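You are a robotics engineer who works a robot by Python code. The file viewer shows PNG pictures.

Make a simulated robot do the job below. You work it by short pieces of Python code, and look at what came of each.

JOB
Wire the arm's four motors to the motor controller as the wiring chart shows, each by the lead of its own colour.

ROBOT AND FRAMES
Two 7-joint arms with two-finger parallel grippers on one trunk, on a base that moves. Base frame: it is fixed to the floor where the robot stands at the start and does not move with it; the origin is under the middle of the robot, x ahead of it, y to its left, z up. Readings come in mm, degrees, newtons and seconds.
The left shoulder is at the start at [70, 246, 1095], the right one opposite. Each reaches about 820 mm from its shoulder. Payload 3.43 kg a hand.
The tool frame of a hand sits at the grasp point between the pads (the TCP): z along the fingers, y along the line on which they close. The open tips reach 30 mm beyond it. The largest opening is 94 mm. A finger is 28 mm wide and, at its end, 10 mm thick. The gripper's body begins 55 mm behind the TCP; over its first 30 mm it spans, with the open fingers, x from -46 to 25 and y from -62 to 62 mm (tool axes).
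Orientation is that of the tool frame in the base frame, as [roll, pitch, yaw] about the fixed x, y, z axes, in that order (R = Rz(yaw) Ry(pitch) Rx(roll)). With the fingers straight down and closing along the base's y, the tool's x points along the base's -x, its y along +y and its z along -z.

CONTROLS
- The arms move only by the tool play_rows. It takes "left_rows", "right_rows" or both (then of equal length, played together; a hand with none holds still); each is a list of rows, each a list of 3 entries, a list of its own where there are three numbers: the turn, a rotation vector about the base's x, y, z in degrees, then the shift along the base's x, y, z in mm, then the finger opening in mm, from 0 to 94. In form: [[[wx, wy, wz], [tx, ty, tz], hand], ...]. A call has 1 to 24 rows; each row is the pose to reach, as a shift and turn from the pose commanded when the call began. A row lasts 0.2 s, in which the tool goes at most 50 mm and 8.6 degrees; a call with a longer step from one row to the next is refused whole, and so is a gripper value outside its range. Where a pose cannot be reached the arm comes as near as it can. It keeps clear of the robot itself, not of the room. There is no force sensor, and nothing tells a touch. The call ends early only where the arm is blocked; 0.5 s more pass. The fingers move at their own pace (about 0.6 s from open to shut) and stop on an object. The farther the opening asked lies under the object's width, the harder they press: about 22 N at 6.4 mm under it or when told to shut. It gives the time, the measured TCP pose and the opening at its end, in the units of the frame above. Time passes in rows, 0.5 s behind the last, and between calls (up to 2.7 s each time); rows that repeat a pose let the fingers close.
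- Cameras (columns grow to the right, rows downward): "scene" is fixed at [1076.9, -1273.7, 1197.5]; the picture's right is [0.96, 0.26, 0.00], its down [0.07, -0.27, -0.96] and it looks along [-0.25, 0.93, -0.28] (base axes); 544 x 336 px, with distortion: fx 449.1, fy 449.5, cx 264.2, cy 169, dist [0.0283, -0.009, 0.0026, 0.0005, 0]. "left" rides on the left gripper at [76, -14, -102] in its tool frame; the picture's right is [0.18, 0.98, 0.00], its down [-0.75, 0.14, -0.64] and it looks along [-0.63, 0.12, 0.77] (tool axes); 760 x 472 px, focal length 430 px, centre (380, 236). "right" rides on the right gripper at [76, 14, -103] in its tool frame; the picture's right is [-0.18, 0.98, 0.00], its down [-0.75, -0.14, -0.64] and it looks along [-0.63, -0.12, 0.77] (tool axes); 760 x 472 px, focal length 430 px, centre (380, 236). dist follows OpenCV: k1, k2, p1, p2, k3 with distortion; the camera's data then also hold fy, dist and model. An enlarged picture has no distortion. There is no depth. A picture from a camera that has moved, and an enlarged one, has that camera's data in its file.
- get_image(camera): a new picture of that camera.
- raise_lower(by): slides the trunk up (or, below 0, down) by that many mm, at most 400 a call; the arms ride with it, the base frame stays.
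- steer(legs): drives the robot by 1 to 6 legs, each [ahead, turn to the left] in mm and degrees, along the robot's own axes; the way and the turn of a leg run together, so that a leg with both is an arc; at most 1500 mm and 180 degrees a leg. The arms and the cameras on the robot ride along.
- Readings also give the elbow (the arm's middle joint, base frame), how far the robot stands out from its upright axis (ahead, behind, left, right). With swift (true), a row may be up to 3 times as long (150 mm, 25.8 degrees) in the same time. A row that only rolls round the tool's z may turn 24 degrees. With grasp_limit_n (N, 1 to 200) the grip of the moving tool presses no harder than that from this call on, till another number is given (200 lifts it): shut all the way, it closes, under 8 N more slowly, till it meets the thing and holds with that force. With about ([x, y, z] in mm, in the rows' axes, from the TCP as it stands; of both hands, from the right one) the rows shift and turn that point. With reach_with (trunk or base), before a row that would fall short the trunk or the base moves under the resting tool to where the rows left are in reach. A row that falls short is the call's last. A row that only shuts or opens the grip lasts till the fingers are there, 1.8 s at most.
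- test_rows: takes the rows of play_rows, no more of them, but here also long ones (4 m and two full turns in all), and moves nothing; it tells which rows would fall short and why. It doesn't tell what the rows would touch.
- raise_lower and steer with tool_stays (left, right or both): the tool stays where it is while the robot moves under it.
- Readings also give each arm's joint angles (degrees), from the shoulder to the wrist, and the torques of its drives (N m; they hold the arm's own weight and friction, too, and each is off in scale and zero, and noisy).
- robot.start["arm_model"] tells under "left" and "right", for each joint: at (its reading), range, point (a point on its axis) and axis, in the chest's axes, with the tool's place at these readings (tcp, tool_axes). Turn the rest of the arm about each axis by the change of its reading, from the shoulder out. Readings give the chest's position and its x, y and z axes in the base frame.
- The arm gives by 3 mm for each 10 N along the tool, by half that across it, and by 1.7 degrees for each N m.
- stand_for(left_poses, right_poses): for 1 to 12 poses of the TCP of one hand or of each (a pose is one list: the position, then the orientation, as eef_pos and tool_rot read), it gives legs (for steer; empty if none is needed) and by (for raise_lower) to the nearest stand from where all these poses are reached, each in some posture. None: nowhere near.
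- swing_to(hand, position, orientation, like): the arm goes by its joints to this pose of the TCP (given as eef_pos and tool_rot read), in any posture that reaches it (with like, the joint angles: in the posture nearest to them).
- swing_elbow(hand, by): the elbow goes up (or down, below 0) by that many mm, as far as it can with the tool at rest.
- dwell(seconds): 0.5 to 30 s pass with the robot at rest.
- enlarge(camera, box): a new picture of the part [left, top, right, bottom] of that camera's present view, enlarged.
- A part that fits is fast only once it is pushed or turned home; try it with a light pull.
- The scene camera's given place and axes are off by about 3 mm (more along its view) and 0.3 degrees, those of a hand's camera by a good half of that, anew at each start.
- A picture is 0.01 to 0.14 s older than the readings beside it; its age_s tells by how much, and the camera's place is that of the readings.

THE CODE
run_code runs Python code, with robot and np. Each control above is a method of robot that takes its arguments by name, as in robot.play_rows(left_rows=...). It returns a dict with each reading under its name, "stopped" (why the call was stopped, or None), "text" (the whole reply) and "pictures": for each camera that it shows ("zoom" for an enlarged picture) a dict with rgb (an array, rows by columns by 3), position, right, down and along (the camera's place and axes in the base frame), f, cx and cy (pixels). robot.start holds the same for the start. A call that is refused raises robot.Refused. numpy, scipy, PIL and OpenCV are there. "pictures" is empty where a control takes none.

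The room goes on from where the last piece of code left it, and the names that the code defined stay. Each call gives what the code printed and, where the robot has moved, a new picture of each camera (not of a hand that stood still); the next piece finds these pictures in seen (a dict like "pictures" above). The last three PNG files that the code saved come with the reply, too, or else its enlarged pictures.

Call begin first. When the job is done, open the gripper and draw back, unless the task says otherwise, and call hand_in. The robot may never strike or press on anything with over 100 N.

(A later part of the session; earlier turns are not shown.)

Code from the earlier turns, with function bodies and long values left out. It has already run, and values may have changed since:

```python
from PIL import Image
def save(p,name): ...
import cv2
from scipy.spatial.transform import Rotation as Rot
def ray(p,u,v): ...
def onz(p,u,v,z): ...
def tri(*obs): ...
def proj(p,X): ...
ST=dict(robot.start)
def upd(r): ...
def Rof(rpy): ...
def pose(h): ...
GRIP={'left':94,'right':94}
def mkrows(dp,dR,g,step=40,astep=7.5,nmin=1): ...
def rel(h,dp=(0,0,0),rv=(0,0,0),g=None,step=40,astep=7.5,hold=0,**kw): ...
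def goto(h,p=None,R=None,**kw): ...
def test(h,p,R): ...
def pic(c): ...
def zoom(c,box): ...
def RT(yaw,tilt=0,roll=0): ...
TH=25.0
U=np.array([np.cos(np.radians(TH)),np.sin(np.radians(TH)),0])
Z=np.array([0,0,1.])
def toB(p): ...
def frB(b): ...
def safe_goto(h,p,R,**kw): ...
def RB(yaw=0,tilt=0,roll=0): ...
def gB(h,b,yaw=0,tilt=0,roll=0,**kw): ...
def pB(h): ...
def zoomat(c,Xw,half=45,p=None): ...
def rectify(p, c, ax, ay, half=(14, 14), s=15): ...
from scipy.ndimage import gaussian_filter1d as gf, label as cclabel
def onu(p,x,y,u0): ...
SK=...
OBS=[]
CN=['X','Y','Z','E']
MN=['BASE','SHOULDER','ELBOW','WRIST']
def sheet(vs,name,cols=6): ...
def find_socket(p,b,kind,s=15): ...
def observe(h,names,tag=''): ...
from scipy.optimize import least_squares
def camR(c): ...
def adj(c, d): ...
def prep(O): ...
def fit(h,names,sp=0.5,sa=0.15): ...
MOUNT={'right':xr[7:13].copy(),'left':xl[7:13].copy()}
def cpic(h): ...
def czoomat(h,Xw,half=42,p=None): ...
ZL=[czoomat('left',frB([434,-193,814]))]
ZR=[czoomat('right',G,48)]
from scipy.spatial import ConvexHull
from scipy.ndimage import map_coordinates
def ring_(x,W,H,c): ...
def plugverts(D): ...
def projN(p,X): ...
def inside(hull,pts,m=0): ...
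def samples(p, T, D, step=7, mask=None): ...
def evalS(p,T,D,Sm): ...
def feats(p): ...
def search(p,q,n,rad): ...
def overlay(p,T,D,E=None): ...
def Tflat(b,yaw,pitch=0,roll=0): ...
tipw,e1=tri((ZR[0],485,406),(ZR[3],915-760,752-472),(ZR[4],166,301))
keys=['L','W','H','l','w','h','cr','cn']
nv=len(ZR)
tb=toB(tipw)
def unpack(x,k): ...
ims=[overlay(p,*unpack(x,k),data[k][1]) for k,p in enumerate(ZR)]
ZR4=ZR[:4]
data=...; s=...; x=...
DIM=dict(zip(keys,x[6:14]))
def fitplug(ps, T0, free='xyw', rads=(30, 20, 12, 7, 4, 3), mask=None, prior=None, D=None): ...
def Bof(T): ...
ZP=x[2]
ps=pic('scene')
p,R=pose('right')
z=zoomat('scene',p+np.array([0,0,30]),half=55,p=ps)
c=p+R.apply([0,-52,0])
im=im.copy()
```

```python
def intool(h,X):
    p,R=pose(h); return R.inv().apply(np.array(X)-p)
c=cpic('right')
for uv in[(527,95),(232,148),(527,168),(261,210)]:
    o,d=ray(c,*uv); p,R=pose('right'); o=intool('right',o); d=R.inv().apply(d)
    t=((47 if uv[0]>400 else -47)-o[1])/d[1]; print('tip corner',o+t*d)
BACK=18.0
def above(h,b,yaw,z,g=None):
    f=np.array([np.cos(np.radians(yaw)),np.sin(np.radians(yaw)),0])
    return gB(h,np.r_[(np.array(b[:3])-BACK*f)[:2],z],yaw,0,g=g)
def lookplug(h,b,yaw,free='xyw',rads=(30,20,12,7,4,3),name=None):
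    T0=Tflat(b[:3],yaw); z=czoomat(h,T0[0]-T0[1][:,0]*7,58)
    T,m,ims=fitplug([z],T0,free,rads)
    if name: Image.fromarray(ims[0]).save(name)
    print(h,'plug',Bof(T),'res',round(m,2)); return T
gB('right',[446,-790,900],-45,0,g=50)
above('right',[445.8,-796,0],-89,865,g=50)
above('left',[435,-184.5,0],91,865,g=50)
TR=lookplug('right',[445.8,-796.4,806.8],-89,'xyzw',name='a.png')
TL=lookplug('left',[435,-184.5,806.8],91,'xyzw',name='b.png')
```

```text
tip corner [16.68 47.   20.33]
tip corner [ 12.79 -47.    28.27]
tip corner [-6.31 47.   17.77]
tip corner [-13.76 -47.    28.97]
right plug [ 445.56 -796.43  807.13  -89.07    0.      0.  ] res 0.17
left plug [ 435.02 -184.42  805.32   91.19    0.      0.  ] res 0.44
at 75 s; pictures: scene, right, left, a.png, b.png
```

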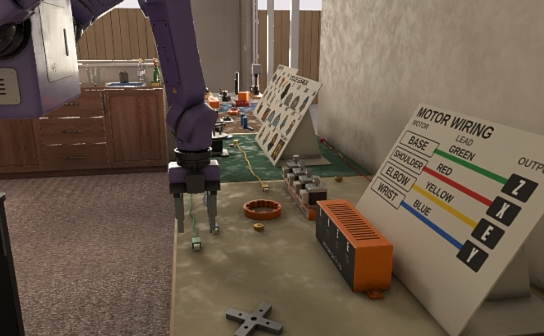

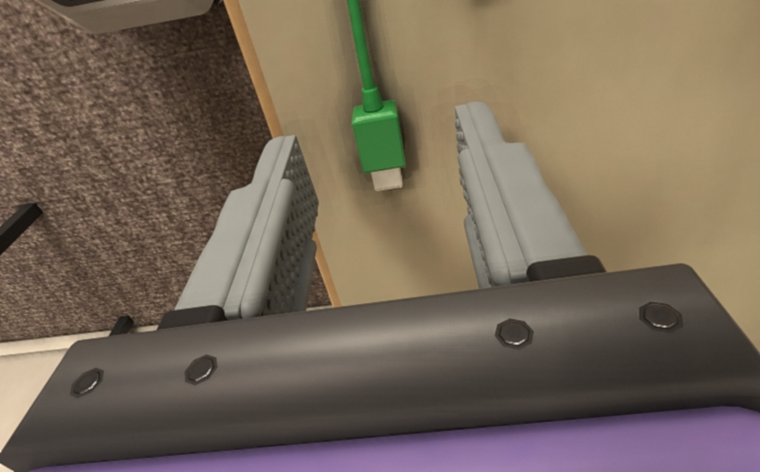

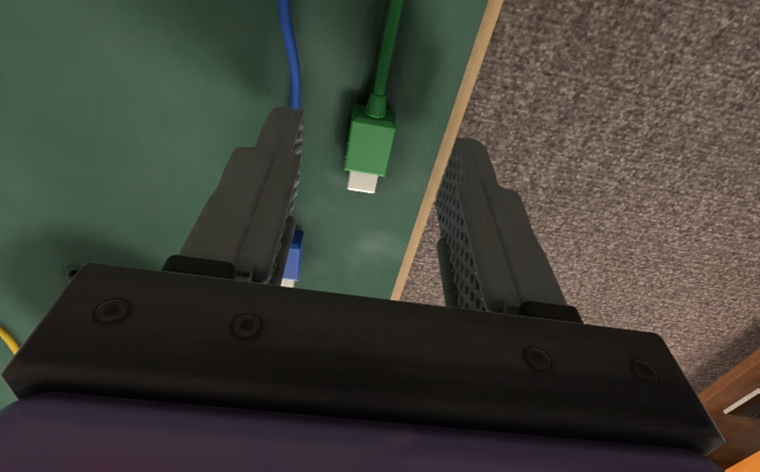

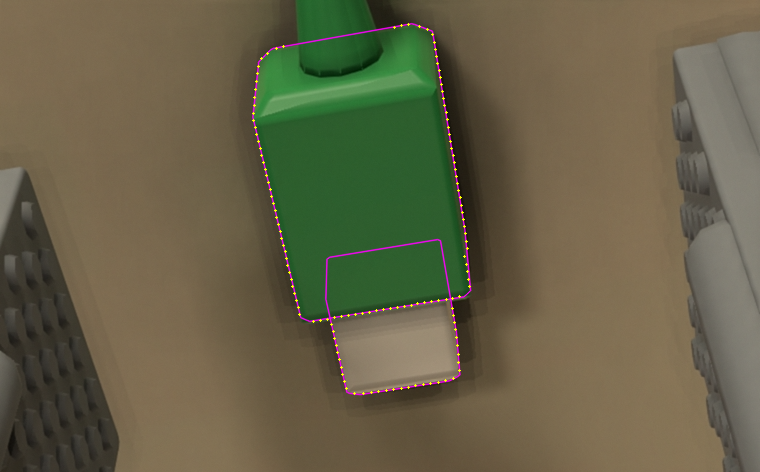

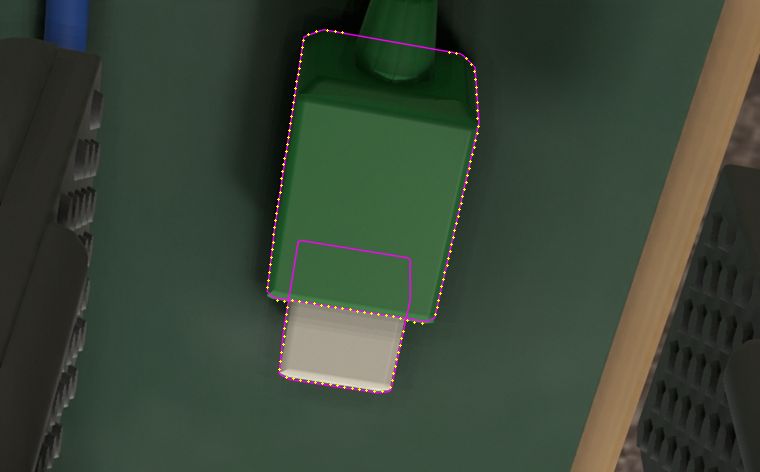

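```python
RPT=np.diag([-1.,1,-1])   # plug axes in tool axes when gripped
def Tintool(h,T):
    p,R=pose(h); Rm=R.as_matrix(); return Rm.T@(T[0]-p),Rm.T@T[1]
def Tworld(h,Tt):
    p,R=pose(h); Rm=R.as_matrix(); return p+Rm@Tt[0],Rm@Tt[1]
def show_t(Tt): return np.r_[Tt[0],Rot.from_matrix(RPT.T@Tt[1]).as_euler('xyz',degrees=True)]
def straddle(h,T,zt=25.0,up=0,g=30):
    Rt=Rot.from_matrix(T[1]@RPT.T); p=T[0]-Rt.apply([-BACK,0,zt])+Z*up
    return goto(h,p,Rt,g=g,step=12,hold=1)
straddle('right',TR,up=12,g=32); straddle('left',TL,up=12,g=30)
b=Bof(TR);TR=lookplug('right',b,b[3],'xyzw',rads=(20,12,7,4,3),name='a.png'); print(show_t(Tintool('right',TR)),pB('right'))
b=Bof(TL);TL=lookplug('left',b,b[3],'xyzw',rads=(20,12,7,4,3),name='b.png'); print(show_t(Tintool('left',TL)),pB('left'))
```

```text
right plug [ 446.65 -795.88  808.2   -88.95    0.      0.  ] res 0.38
[-16.54   1.02  36.93  -0.2    0.1    0.25] (array([ 445.27, -779.29,  845.1 ]), array([-89.2,   0.1,   0.2]))
left plug [ 435.35 -183.67  806.8    91.08    0.      0.  ] res 0.45
[-20.05  -0.36  37.24   0.3    0.1    0.08] (array([ 435.14, -203.79,  844.  ]), array([91. ,  0.1, -0.3]))
at 77 s; pictures: scene, right, left, a.png, b.png
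```

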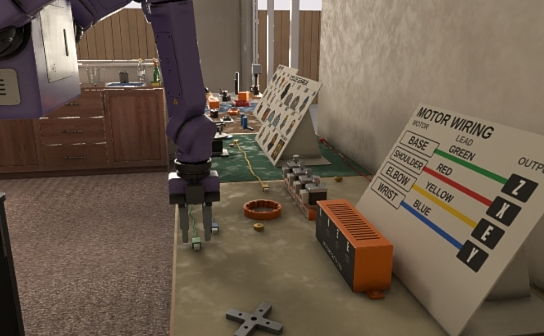

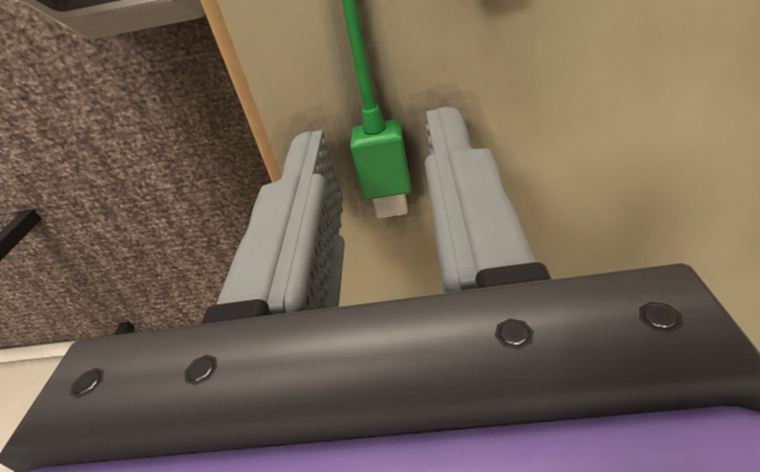

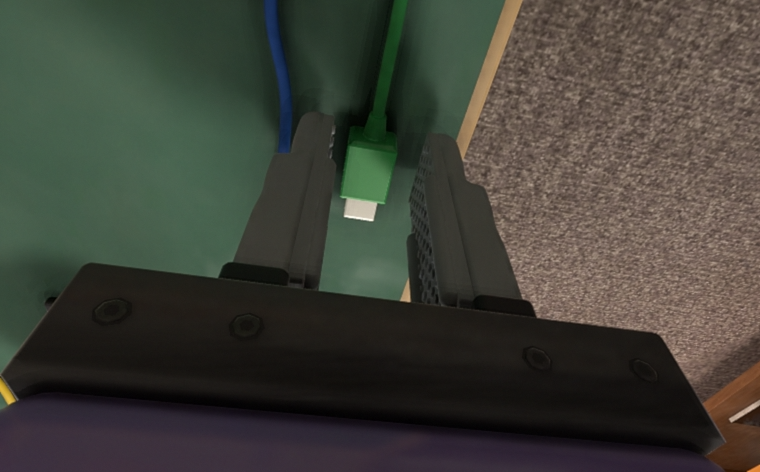

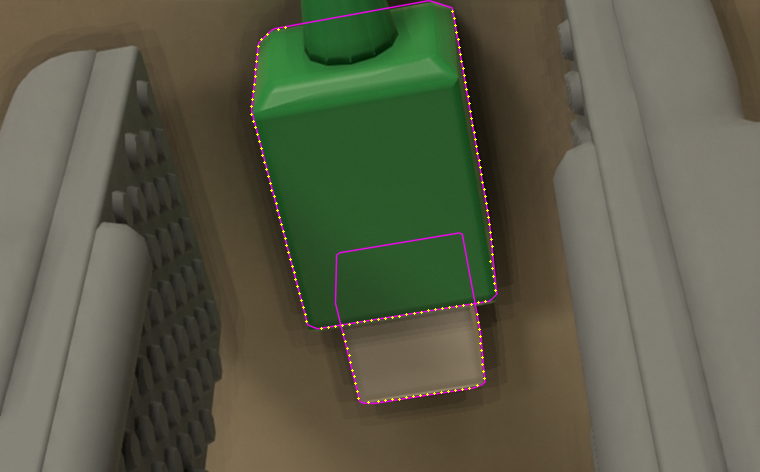

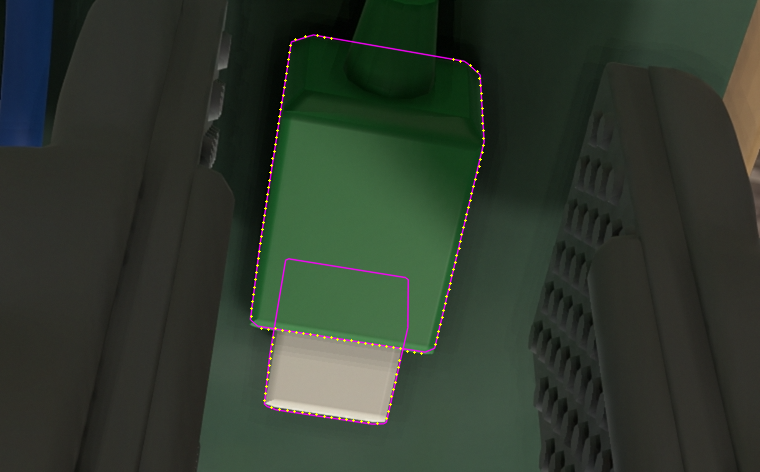

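```python
straddle('right',TR,g=32); straddle('left',TL,g=30)
b=Bof(TR);TR=lookplug('right',b,b[3],'xyzw',rads=(20,12,7,4,3),name='a.png'); print(show_t(Tintool('right',TR)),pB('right'))
b=Bof(TL);TL=lookplug('left',b,b[3],'xyzw',rads=(20,12,7,4,3),name='b.png'); print(show_t(Tintool('left',TL)),pB('left'))
z=zoomat('scene',TR[0],half=28); save(z,'c.png')
```

```text
right plug [ 445.23 -796.63  809.54  -88.96    0.      0.  ] res 0.52
[-18.99  -0.56  22.69   0.3   -0.2    0.34] (array([ 445.68, -777.72,  832.3 ]), array([-89.3,  -0.2,  -0.3]))
left plug [ 434.91 -182.65  808.02   91.15    0.      0.  ] res 0.49
[-17.04  -0.78  22.61  -0.1    0.1    0.05] (array([ 434.5 , -199.74,  830.6 ]), array([91.1,  0.1,  0.1]))
at 79 s; pictures: scene, right, left, a.png, b.png, c.png
```

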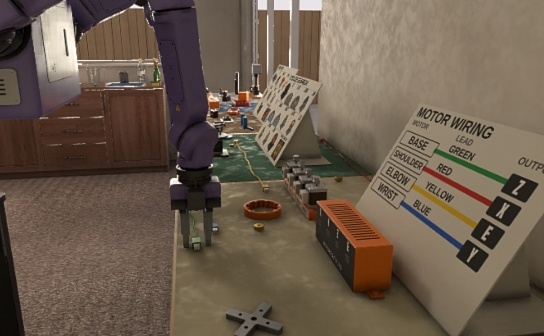

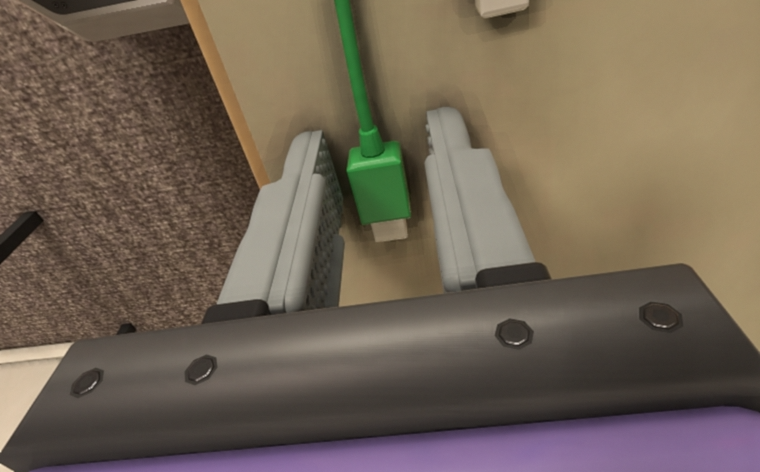

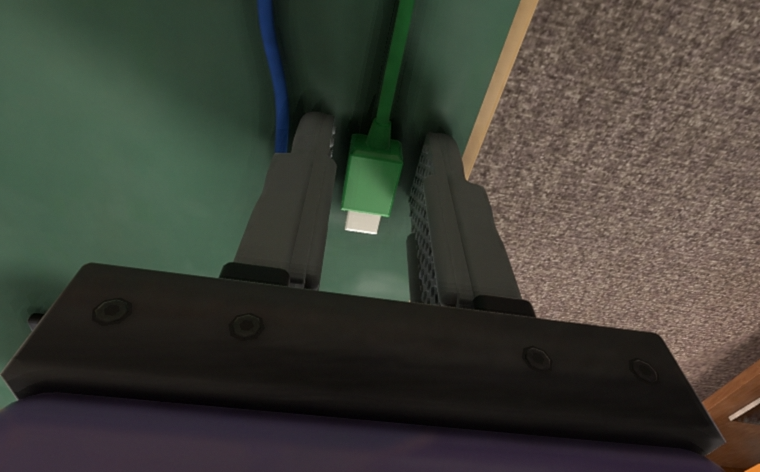

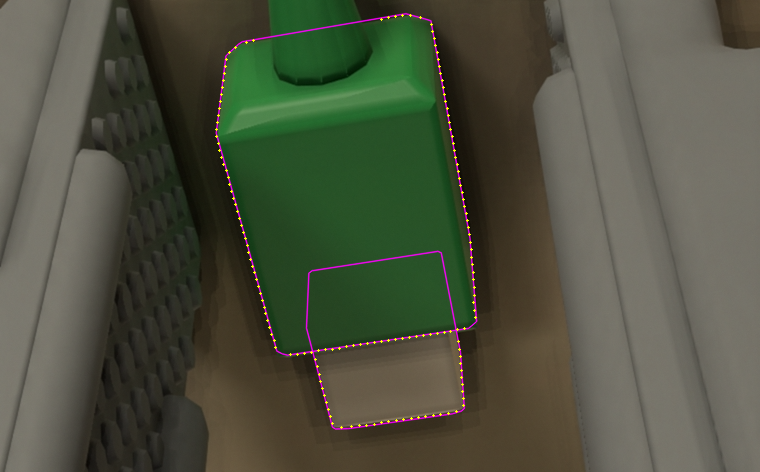

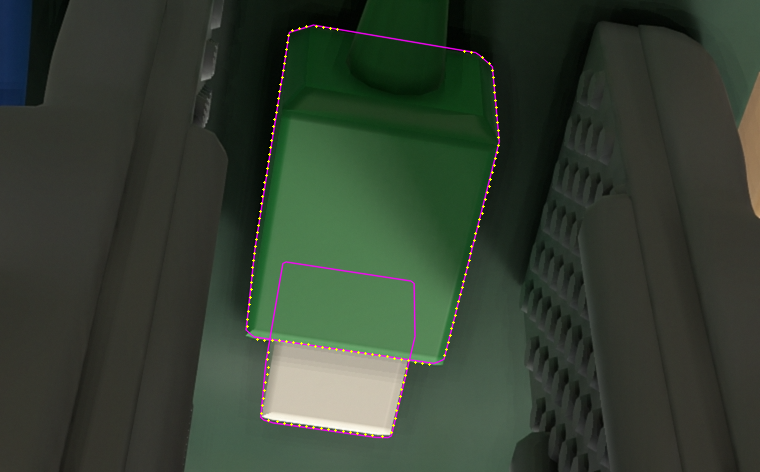

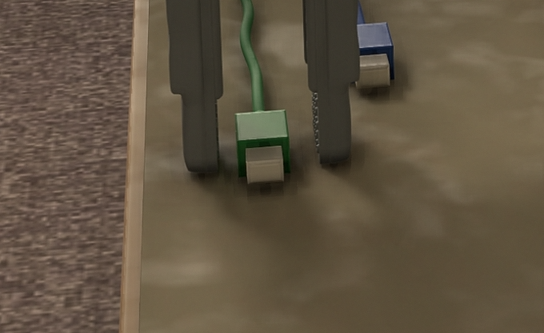

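```python
def grip(h,g,n=4):
    GRIP[h]=g; return upd(robot.play_rows(**{h+'_rows':[[[0,0,0],[0,0,0],g]]*n}))
def both(dl,dr,rl=(0,0,0),rr=(0,0,0),step=30,astep=6,hold=0):
    n=int(max(1,np.ceil(max(np.linalg.norm(dl),np.linalg.norm(dr))/step),np.ceil(max(np.linalg.norm(rl),np.linalg.norm(rr))/astep)))
    k=int(np.ceil(n/(24-hold))); m=int(np.ceil(n/k))
    for j in range(k):
        L=[[list(map(float,np.array(rl)*(i+1)/m/k)),list(map(float,np.array(dl)*(i+1)/m/k)),GRIP['left']] for i in range(m)]
        Rr=[[list(map(float,np.array(rr)*(i+1)/m/k)),list(map(float,np.array(dr)*(i+1)/m/k)),GRIP['right']] for i in range(m)]
        r=upd(robot.play_rows(left_rows=L+[L[-1]]*hold,right_rows=Rr+[Rr[-1]]*hold))
        if r.get('stopped'): print(r['text']); break
    return r
def both_to(bl,yl,br,yr,tl=0,tr=0,**kw):
    out=[]
    for h,b,y,t in(('left',bl,yl,tl),('right',br,yr,tr)):
        tx=test(h,frB(b),RB(y,t))
        if 'every row is in reach' not in tx: print('NOT MOVED',tx); return None
        p,R=pose(h); out.append((frB(b)-p,(RB(y,t)*R.inv()).as_rotvec(degrees=True)))
    r=both(out[0][0],out[1][0],out[0][1],out[1][1],**kw); print(pB('left'),pB('right')); return r
ZPICK={'right':pose('right')[0][2],'left':pose('left')[0][2]}
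grip('right',0); grip('left',0)
print(ST['right_grip_width'],ST['left_grip_width'],pB('right'),pB('left'))
z=zoomat('scene',TR[0],half=28); save(z,'c.png')
both(frB([0,-10,30]),frB([0,10,30]),step=10)
print(ST['right_grip_width'],ST['left_grip_width'])
def inhand(h,Tt,free='xyz',name=None,rads=(12,7,4,3),prior=None):
    T0=Tworld(h,Tt); z=czoomat(h,T0[0]-T0[1][:,0]*2,62)
    sg=1 if h=='right' else -1
    def mask(part,X): return not(part==0 and X[1]*sg>5.5) and not (part==0 and X[2]<0 and X[0]>-21)
    T,m,ims=fitplug([z],T0,free,rads,mask=mask,prior=prior)
    if name: Image.fromarray(ims[0]).save(name)
    Tt=Tintool(h,T); print(h,'in hand',show_t(Tt),'res',round(m,2)); return Tt
HT={'right':(np.array([-19,0,22.7]),RPT.copy()),'left':(np.array([-17,0,22.6]),RPT.copy())}
HT['right']=inhand('right',HT['right'],'xyzw','a.png'); HT['left']=inhand('left',HT['left'],'xyzw','b.png')
```

```text
16.3 16.1 (array([ 445.64, -777.81,  832.2 ]), array([-89.3,  -0.2,  -0.3])) (array([ 434.59, -199.78,  830.5 ]), array([91.1,  0.1, -0. ]))
16.3 16.1
right in hand [-21.81   1.09  25.65   0.     0.     0.87] res 0.57
left in hand [-14.04  -0.88  19.36   0.     0.     3.24] res 1.01
at 83 s; pictures: scene, right, left, c.png, a.png, b.png
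```

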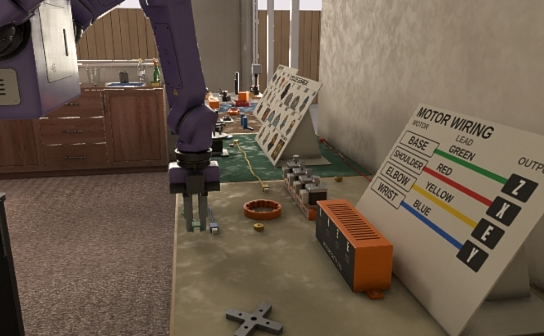

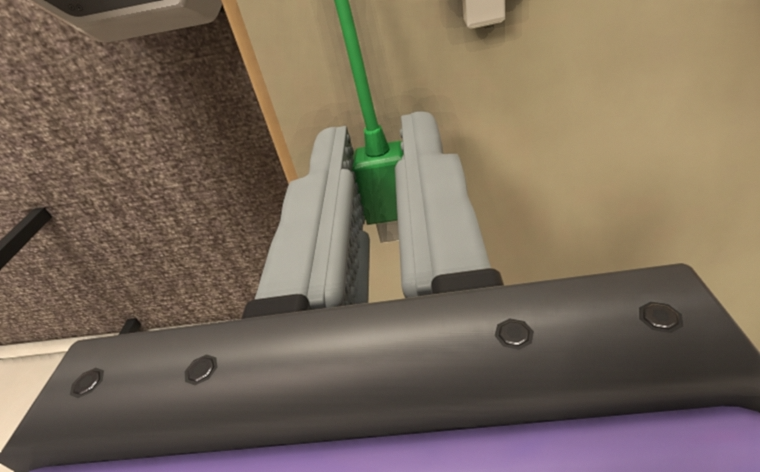

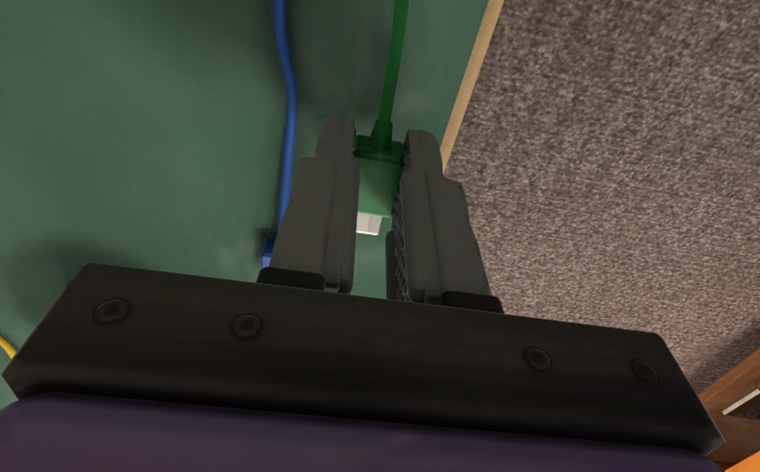

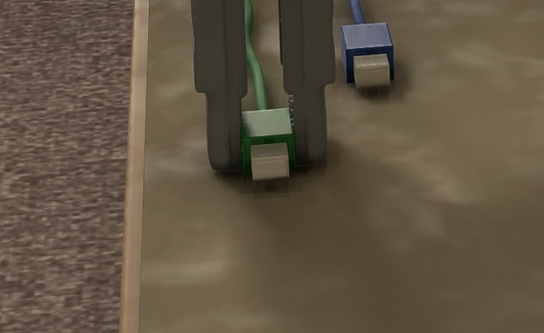

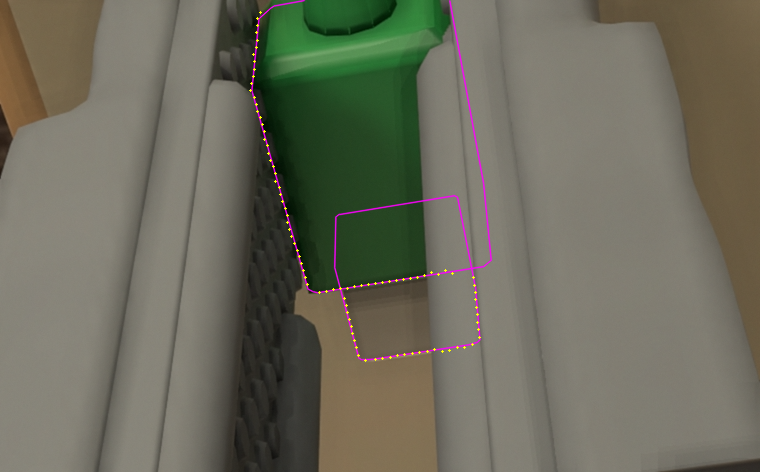

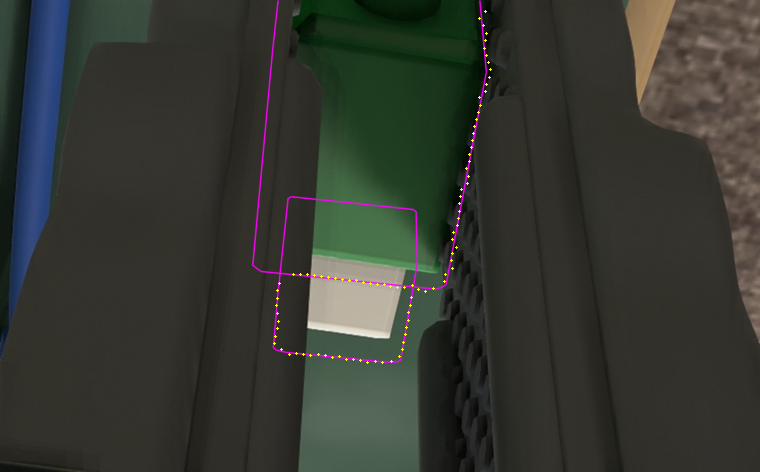

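```python
r=robot.get_image(camera='left'); print(r.keys()); print(r['text'][:400])
NOM={}
for h in('left','right'):
    L=[]
    for o in OBS:
        if o['h']==h:
            p,R=o['pose']; Rm=R.as_matrix(); L.append(np.r_[Rm.T@(o['cam']['position']-p),(Rot.from_matrix(Rm.T@camR(o['cam']))).as_rotvec(degrees=True)])
    print(h); print(np.unique(np.round(L,2),axis=0))
    c=pic(h);p,R=pose(h); Rm=R.as_matrix(); print('now',np.r_[Rm.T@(c['position']-p),(Rot.from_matrix(Rm.T@camR(c))).as_rotvec(degrees=True)])
```

```text
dict_keys(['stopped', 'text', 'taken', 'pictures'])
taken
left
[[  73.93  -14.35 -103.44  -33.26  -27.51   76.  ]
 [  74.32  -14.92 -103.76  -33.23  -27.6    75.84]
 [  74.96  -13.53 -104.17  -33.49  -27.52   75.98]
 [  76.2   -15.36 -103.68  -33.28  -27.51   75.82]
 [  76.28  -14.65 -104.09  -33.25  -27.56   75.89]
 [  76.77  -13.43 -103.96  -33.27  -27.62   76.02]
 [  76.85  -13.14 -102.69  -33.34  -27.53   75.86]
 [  77.32  -13.37 -104.58  -33.11  -27.65   75.87]
 [  77.81  -13.66 -103.08  -33.43  -27.48   75.95]]
now [  75.77  -15.46 -103.53  -33.24  -27.49   76.05]
right
[[  74.74   12.13 -102.58  -28.99  -35.01   96.06]
 [  74.78   13.93 -101.88  -29.05  -34.74   95.91]
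 [  74.86   13.58 -101.9   -28.95  -34.82   96.05]
 [  74.95   13.13 -103.25  -28.98  -34.93   96.03]
 [  75.32   13.44 -101.16  -29.05  -34.73   96.11]
 [  76.12   12.87 -101.75  -29.08  -34.86   96.  ]
 [  76.75   12.38 -101.11  -29.15  -34.99   95.99]
 [  77.55   15.17 -101.06  -29.07  -34.98   95.99]]
now [  75.06   14.97 -102.75  -28.95  -35.01   95.86]
at 83 s; pictures: none, as the robot has not moved
```

```python
CAMT={}
for h in('left','right'):
    L=[]
    for o in OBS:
        if o['h']==h:
            p,R=o['pose']; Rm=R.as_matrix(); c=adj(o['cam'],MOUNT[h]); L.append(np.r_[Rm.T@(c['position']-p),(Rot.from_matrix(Rm.T@camR(c))).as_rotvec(degrees=True)])
    m=np.unique(np.round(L,2),axis=0).mean(0); CAMT[h]=(m[:3],Rot.from_rotvec(m[3:],degrees=True).as_matrix()); print(h,m)
def toolof(h,c):
    Rm=camR(c)@CAMT[h][1].T; return np.array(c['position'])-Rm@CAMT[h][0],Rm
def comp(A,B): return A[0]+A[1]@B[0],A[1]@B[1]
def inv(A): return -A[1].T@A[0],A[1].T
def inhand(h,Tt,free='xy',name=None,rads=(25,15,8,4,3),prior=None):
    c=cpic(h); T0=comp(toolof(h,c),Tt); z=czoomat(h,T0[0]-T0[1][:,0]*6,62,p=c); T0=comp(toolof(h,z),Tt)
    sg=1 if h=='right' else -1
    def mask(part,X):
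        if X[1]*sg>0.0: return False
        if part==0: return X[0]>-1 and X[2]>0 and abs(X[1])<7.5
        return True
    T,m,ims=fitplug([z],T0,free,rads,mask=mask,prior=prior)
    if name: Image.fromarray(ims[0]).save(name)
    Tt=comp(inv(toolof(h,z)),T); print(h,'in hand',show_t(Tt),'res',round(m,2)); return Tt
HT={'right':(np.array([-19,0,24.]),RPT.copy()),'left':(np.array([-17,0,24.]),RPT.copy())}
HT['right']=inhand('right',HT['right'],'xy','a.png'); HT['left']=inhand('left',HT['left'],'xy','b.png')
```

```text
left [  75.13  -12.28 -103.36  -33.36  -27.39   75.82]
right [  72.16   13.11 -100.38  -28.99  -34.8    96.09]
right in hand [-19.12   0.36  24.     0.     0.     0.  ] res 0.09
left in hand [-15.33   0.51  24.     0.     0.     0.  ] res 0.26
at 83 s; pictures: a.png, b.png
```

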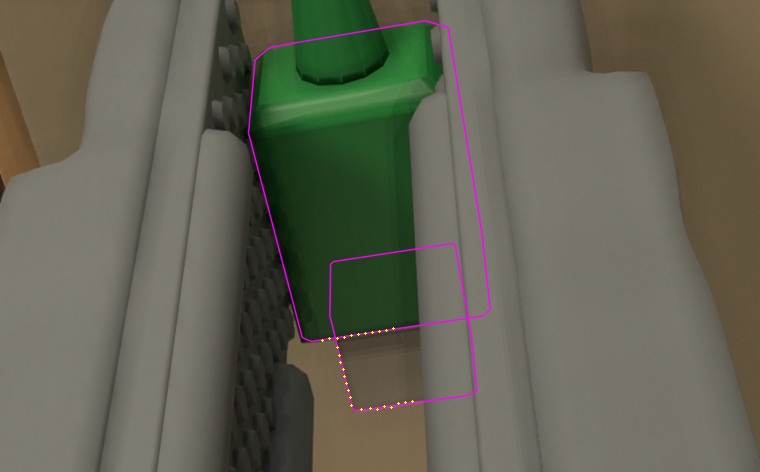

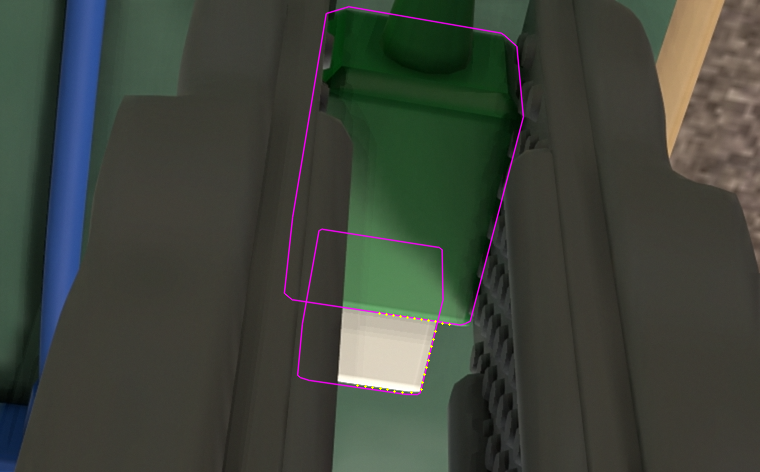

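```python
def drawlines(p,segs,col=(0,255,255),im=None):
    im=p['rgb'].copy() if im is None else im
    for s in segs:
        P=projN(p,np.array(s,float)); cv2.polylines(im,[np.round((P-.5)*8).astype(np.int32)],False,col,1,cv2.LINE_AA,3)
    return im
out=[]
for h in('right','left'):
    c=cpic(h); Tt=toolof(h,c); z=czoomat(h,Tt[0]+Tt[1]@np.array([-3,0,22]),75,p=c); Tt=toolof(h,z)
    w=9.5
    segs=[[Tt[0]+Tt[1]@np.array(q) for q in([14,s*w,0],[14,s*w,30],[-14,s*w,30],[-14,s*w,0])] for s in(-1,1)]
    im=overlay(z,comp(Tt,HT[h]),DIM); im=drawlines(z,segs,im=im)
    out.append(np.clip(255*(im/255.)**0.6,0,255).astype(np.uint8))
Image.fromarray(np.hstack(out)).save('a.png')
```

```text
at 83 s; pictures: a.png
```

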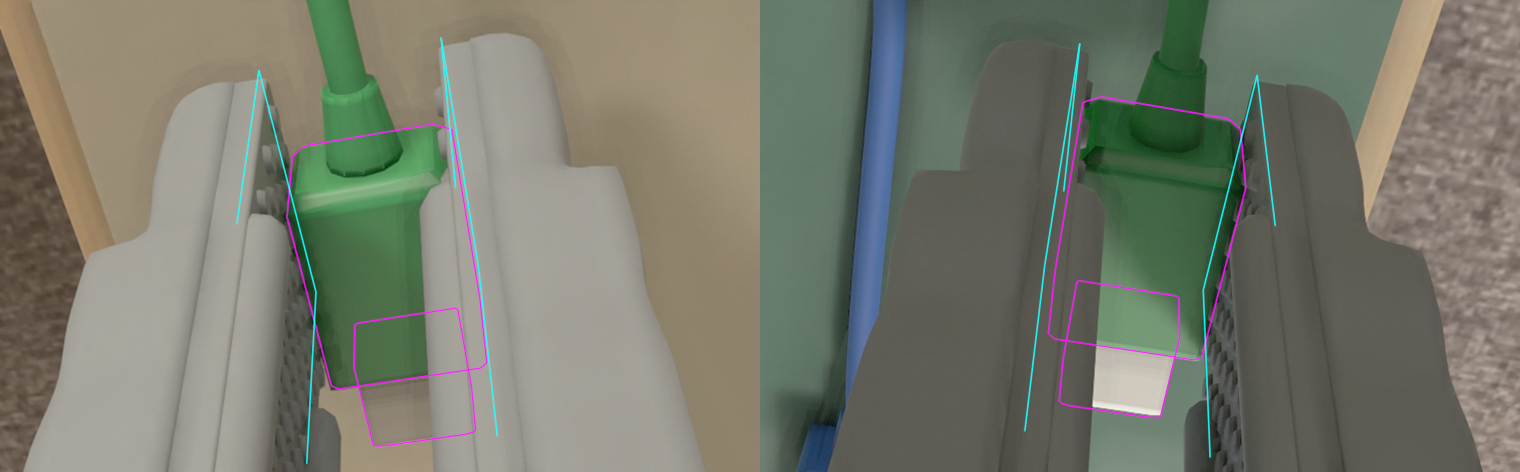

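```python
rel('left',frB([0,0,-29.7]),step=10,hold=1); print(pB('left'))
grip('left',26)
rel('left',frB([0,-4,0]),step=4,hold=1)
grip('left',0)
rel('left',frB([0,0,30]),step=10)
print(ST['left_grip_width'])
HT['left']=inhand('left',(np.array([-19,0.5,24.]),RPT.copy()),'xy','b.png')
```

```text
(array([ 434.93, -210.87,  832.2 ]), array([91.1,  0.1, -0. ]))
16.2
left in hand [-23.3    1.02  24.     0.     0.     0.  ] res 0.54
at 88 s; pictures: scene, left, b.png
```

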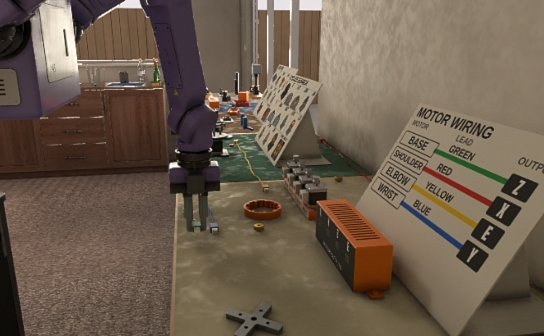

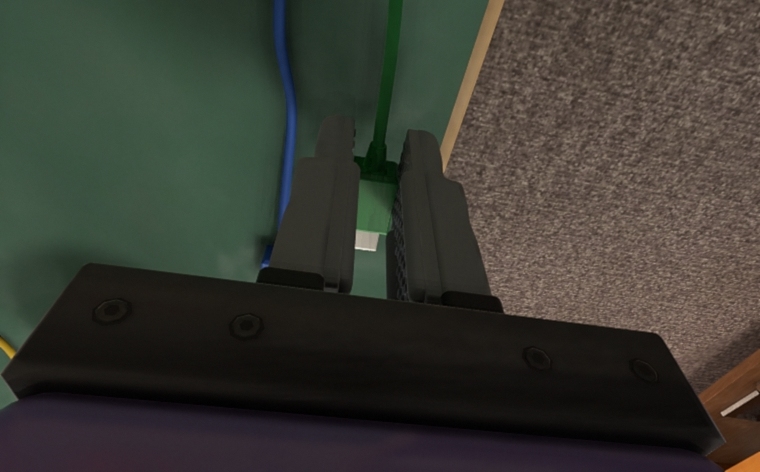

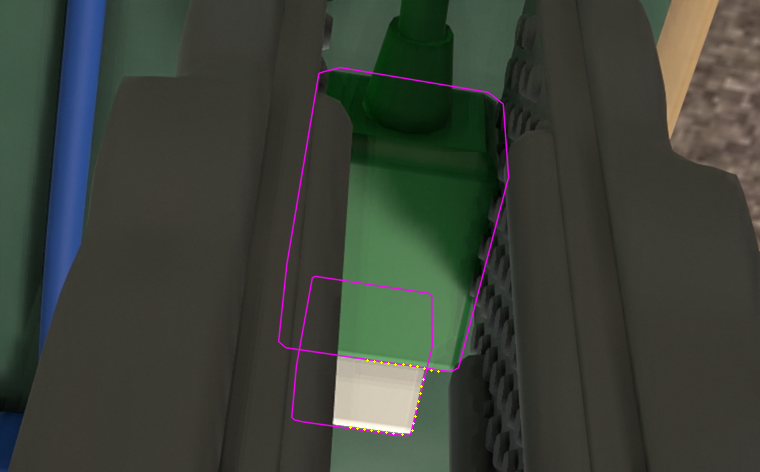

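```python
both_to([450,-290,960],70,[455,-770,960],-70,step=25)
both_to([480,-400,1010],20,[480,-840,1010],-20,step=25)
print(ST['left_grip_width'],ST['right_grip_width'])
```

```text
(array([ 449.84, -289.87,  960.9 ]), array([69.8, -0.1,  0.3])) (array([ 456.  , -770.73,  958.9 ]), array([-69.9,  -0.2,   0.1]))
(array([ 481.66, -400.04, 1011.  ]), array([20.1, -0. , -0.1])) (array([ 479.75, -840.94, 1010.1 ]), array([-20.3,  -0.1,   0.2]))
16.2 15.9
at 92 s; pictures: scene, right, left
```

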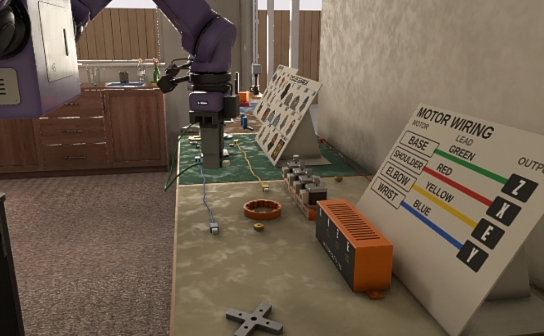

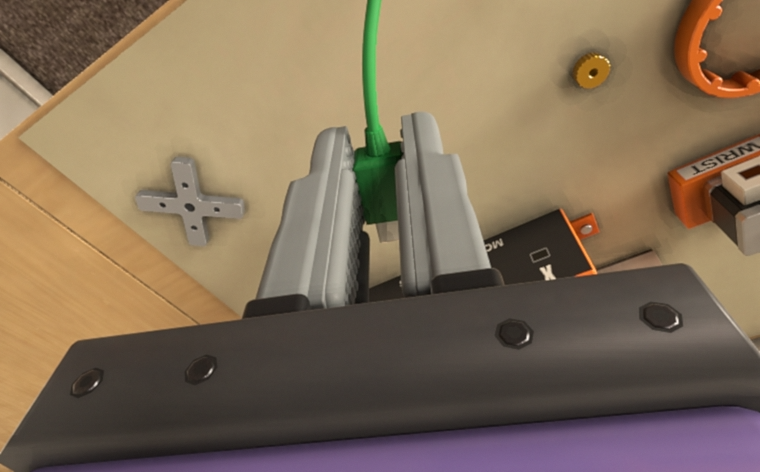

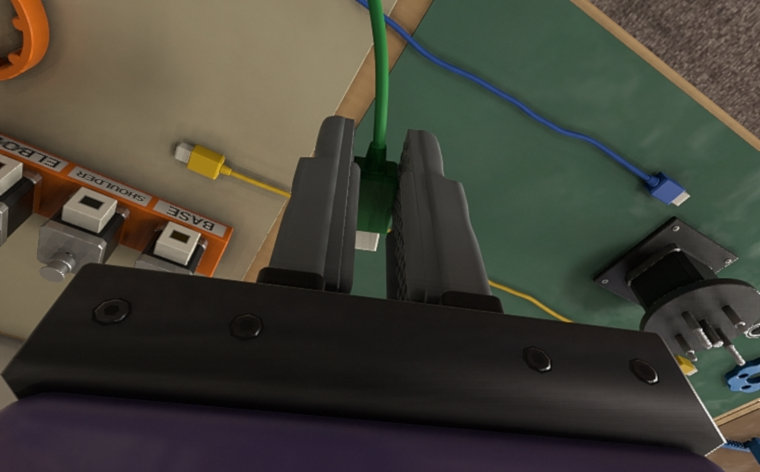

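```python
both_to([615,-461.5,1000],0,[615,-917,1000],0,step=20,hold=3)
z=zoom('scene',[150,110,350,260]); save(z,'a.png')
both_to([620,-461.5,950],0,[620,-917,950],0,step=15,hold=3)
z=zoom('scene',[150,110,350,260]); save(z,'b.png')
```

```text
(array([ 614.26, -461.87,  998.5 ]), array([ 0. , -0.1,  0. ])) (array([ 616.24, -915.95, 1000.2 ]), array([ 0.5,  0.6, -0.1]))
(array([ 620.7 , -460.35,  950.5 ]), array([ 0.1, -0.1, -0.1])) (array([ 620.11, -916.65,  950.3 ]), array([ 0. , -0.4, -0. ]))
at 97 s; pictures: scene, right, left, a.png, b.png
```

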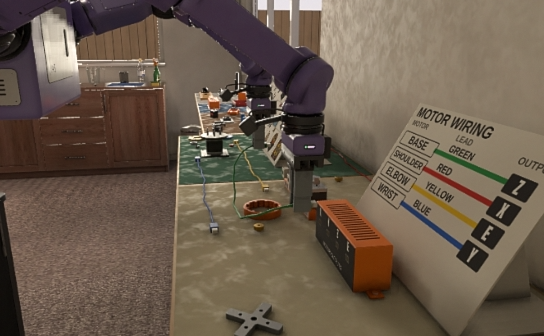

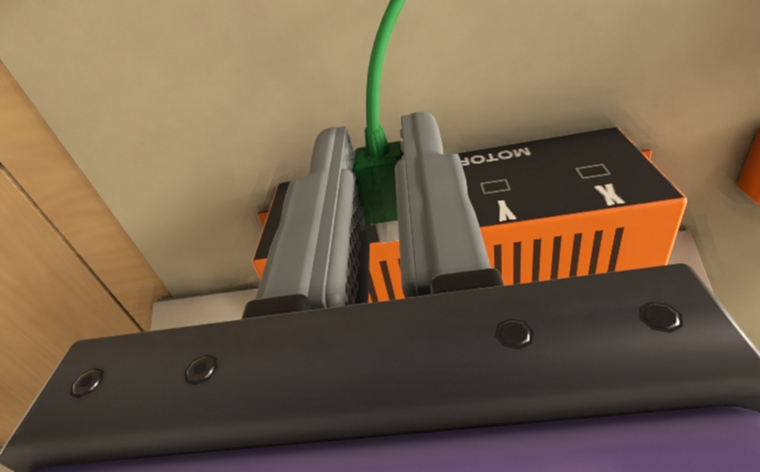

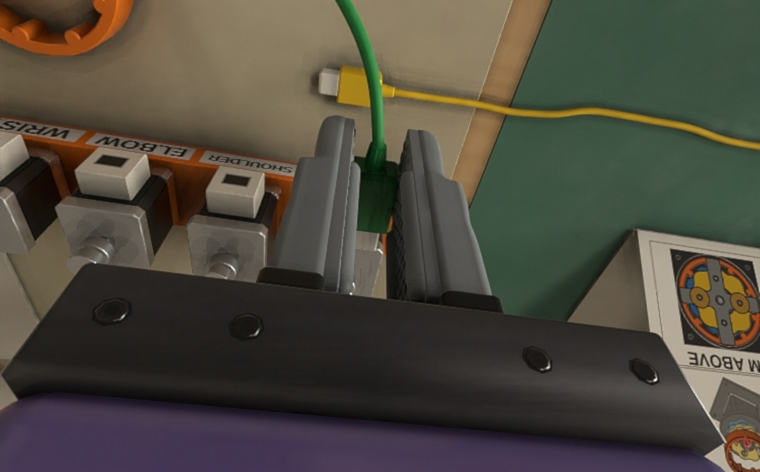

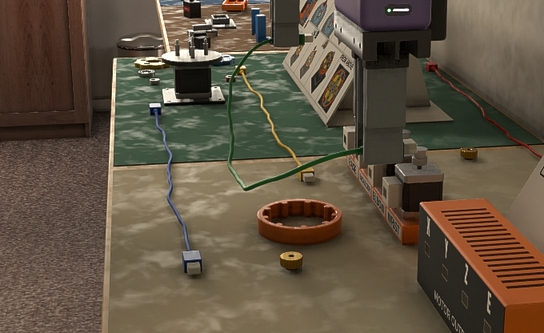

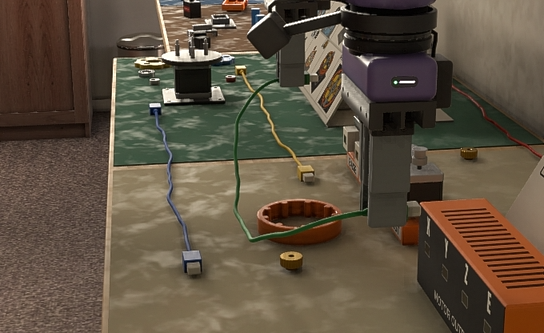

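```python
both_to([622,-461.5,905],0,[622,-917,905],0,step=12,hold=1)
z=zoom('scene',[150,130,350,280]); save(z,'a.png')
both_to([635,-461.5,873],0,[638,-917,873],0,step=10,hold=2)
ps=pic('scene')
z=zoomat('scene',frB([665,-917,849]),half=28,p=ps); save(z,'b.png')
z=zoomat('scene',frB([665,-461,849]),half=28,p=ps); save(z,'c.png')
```

```text
(array([ 620.64, -461.43,  905.  ]), array([-0. ,  0.2, -0.2])) (array([ 620.73, -916.5 ,  905.4 ]), array([-0.1,  0.1, -0.1]))
(array([ 637.14, -462.72,  872.7 ]), array([0. , 0.1, 0.1])) (array([ 638.4 , -916.46,  871.6 ]), array([-0.1, -0. , -0.1]))
at 99 s; pictures: scene, right, left, a.png, b.png, c.png
```

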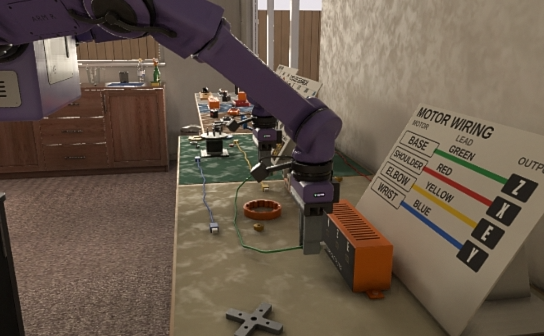

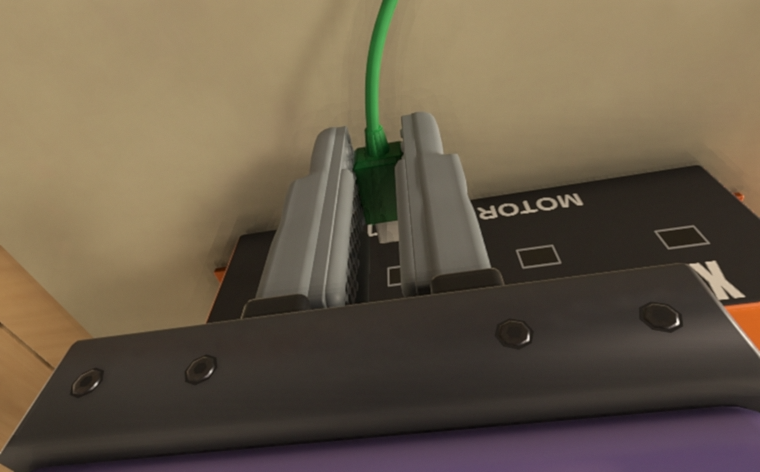

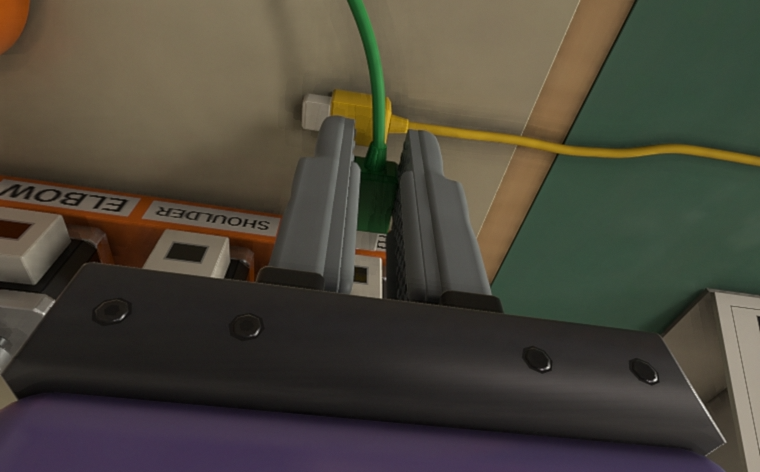

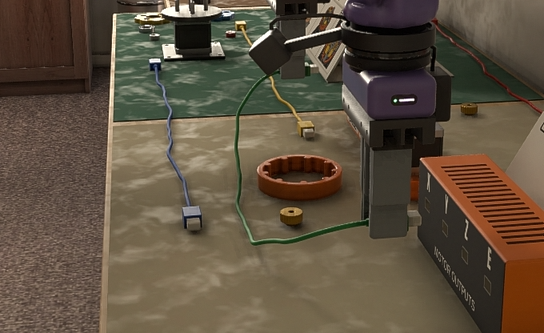

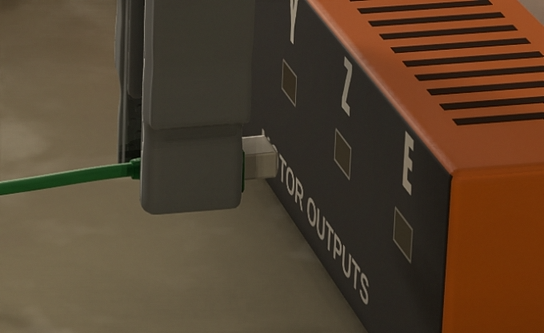

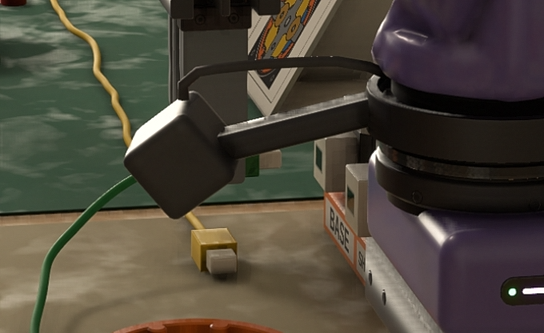

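```python
AXS={n:np.array([-np.sin(np.radians(0.15)),np.cos(np.radians(0.15)),0]) for n in SK}
def sockedges(n,N=7):
    W,H=(13.78,9.89) if len(n)==1 else (13.2,9.29)
    c=np.array(SK[n]); ax=AXS[n]; out=[]
    for t in np.linspace(-.38,.38,N):
        for s in(-1,1):
            out.append((c+ax*W*t+Z*s*H/2,ax,Z*s)); out.append((c+ax*s*W/2+Z*H*t,Z,ax*s))
    return [(frB(a),frB(b),frB(d)) for a,b,d in out]
OCC={'right':[np.array([[236,320],[286,175],[310,122],[350,120],[358,150],[372,228],[374,312]]),np.array([[398,305],[393,165],[398,108],[440,106],[466,152],[506,275]]),np.array([[0,472],[0,330],[75,335],[690,258],[760,300],[760,472]])],
     'left':[np.array([[254,285],[296,152],[320,112],[358,112],[363,168],[357,300]]),np.array([[383,305],[383,232],[398,160],[402,125],[440,128],[468,180],[508,305]]),np.array([[0,472],[0,260],[85,258],[665,327],[760,380],[760,472]])]}
def visible(h,c,X,Tp=None):
    q=proj(c,X)
    if not(3<q[0]<c['rgb'].shape[1]-3 and 3<q[1]<c['rgb'].shape[0]-3): return False
    if h in OCC and any(cv2.pointPolygonTest(P.astype(np.float32),(float(q[0]),float(q[1])),False)>=0 for P in OCC[h]): return False
    if Tp is not None:
        for Vx in plugverts(DIM)[:2]:
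            if inside(ConvexHull(projN(c,Vx@Tp[1].T+Tp[0])),q[None],2.5 if h in OCC else 0.5)[0]: return False
    return True
def shiftcam(c,d,p0):
    Rn=Rot.from_rotvec(d[3:],degrees=True).as_matrix(); o=dict(c); o['position']=p0+d[:3]+Rn@(np.array(c['position'])-p0)
    for k in('right','down','along'): o[k]=Rn@np.array(c[k])
    return o
def locate(h,names,Tt=None,name=None,sp=0.9,sa=0.1,cam=None,half=44):
    c=cam or cpic(h); Tp=None
    if Tt is not None: Tp=comp(toolof(h,c),Tt)
    zs=[]
    for n in names:
        Ed=[e for e in sockedges(n) if visible(h,c,e[0],Tp)]
        if len(Ed)>=4:
            z=czoomat(h,frB(SK[n]),half,p=c); z['g']=cv2.GaussianBlur(z['rgb'].astype(np.float32).mean(2),(0,0),1.0); zs.append((n,z,Ed))
    p0=toolof(h,c)[0] if h in CAMT else frB([688,-700,849]); d=np.zeros(6)
    def geo(z,Ed,d):
        zc=shiftcam(z,d,p0); A=np.array([e[0] for e in Ed]); q=projN(zc,A); t=projN(zc,A+.1*np.array([e[1] for e in Ed]))-q; o=projN(zc,A+.1*np.array([e[2] for e in Ed]))-q
        t/=np.linalg.norm(t,axis=1)[:,None]; nn=np.c_[t[:,1],-t[:,0]]; nn*=np.sign((nn*o).sum(1))[:,None]; return q,nn
    for rad in((30,20,10,5,4) if h in CAMT else (10,6,4,3)):
        Es=[]
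        for n,z,Ed in zs:
            q,nn=geo(z,Ed,d); ts=np.arange(-rad-3,rad+3.01,.25); pts=q[:,None]+nn[:,None]*ts[None,:,None]
            pf=map_coordinates(z['g'],[pts[...,1]-.5,pts[...,0]-.5],order=1,mode='nearest')
            if len(n)==1: f=gf(pf,6 if h in CAMT else 2,axis=1)
            else: f=np.gradient(gf(np.log(pf+8),3,axis=1),axis=1)
            f=f-f.min(1,keepdims=True); f=f*np.exp(-.5*(ts/(2.5*rad))**2); f[:,:12]=0; f[:,-12:]=0
            Es.append(q+nn*ts[f.argmax(1)][:,None])
        def res(d):
            r=[]
            for (n,z,Ed),E in zip(zs,Es):
                q,nn=geo(z,Ed,d); r+=list(((q-E)*nn).sum(1))
            return np.r_[r,d[:3]/sp*1.5,d[3:]/sa*1.5]
        s=least_squares(res,d,loss='soft_l1',f_scale=max(1,rad/6)); d=s.x
    if name:
        ims=[]
        for (n,z,Ed),E in zip(zs,Es):
            zc=shiftcam(z,d,p0); im=z['rgb'].copy() if Tp is None else overlay(z,Tp,DIM)
            for e in E: cv2.circle(im,(int(e[0]),int(e[1])),2,(255,255,0),-1)
            for e in geo(z,Ed,d)[0]: cv2.circle(im,(int(e[0]),int(e[1])),1,(255,0,0),-1)
            ims.append(im)
        sheet(ims,name,2)
    C=np.linalg.inv(s.jac.T@s.jac)
    print(h,'located by',[(n,len(Ed)) for n,z,Ed in zs],'corr',toB(d[:3]),d[3:],'res',round(np.median(np.abs(s.fun)),2))
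    return shiftcam(c,d,p0),d,p0
for h,names,nm in(('right',CN,'a.png'),('left',MN,'b.png')):
    HT[h]=inhand(h,HT[h],'xy',rads=(8,4,3))
    c,d,p0=locate(h,names,HT[h],nm); print(Bof(comp(toolof(h,c),HT[h])))
print(SK)
```

```text
right in hand [-19.21   0.03  24.     0.     0.     0.  ] res 0.51
right located by [('X', 28), ('Y', 28), ('Z', 11)] corr [ 0.1  -0.26  0.06] [ 0.01 -0.   -0.01] res 0.02
[ 656.87 -917.47  847.93   -0.13    0.07   -0.09]
left in hand [-23.18   1.05  24.     0.     0.    -0.  ] res 0.49
left located by [('BASE', 11), ('SHOULDER', 28), ('ELBOW', 16)] corr [-0.77  0.78  0.32] [-0.02  0.48  0.16] res 0.96
[ 659.15 -460.58  849.08    0.12    0.25    0.27]
{'X': array([ 688.67, -812.21,  848.62]), 'Y': array([ 688.79, -864.61,  848.62]), 'Z': array([ 688.91, -917.  ,  848.62]), 'E': array([ 689.03, -969.4 ,  848.62]), 'BASE': array([ 687.68, -461.56,  848.91]), 'SHOULDER': array([ 687.92, -527.49,  848.91]), 'ELBOW': array([ 688.16, -593.43,  848.91]), 'WRIST': array([ 688.41, -659.36,  848.91])}
at 99 s; pictures: a.png, b.png
```

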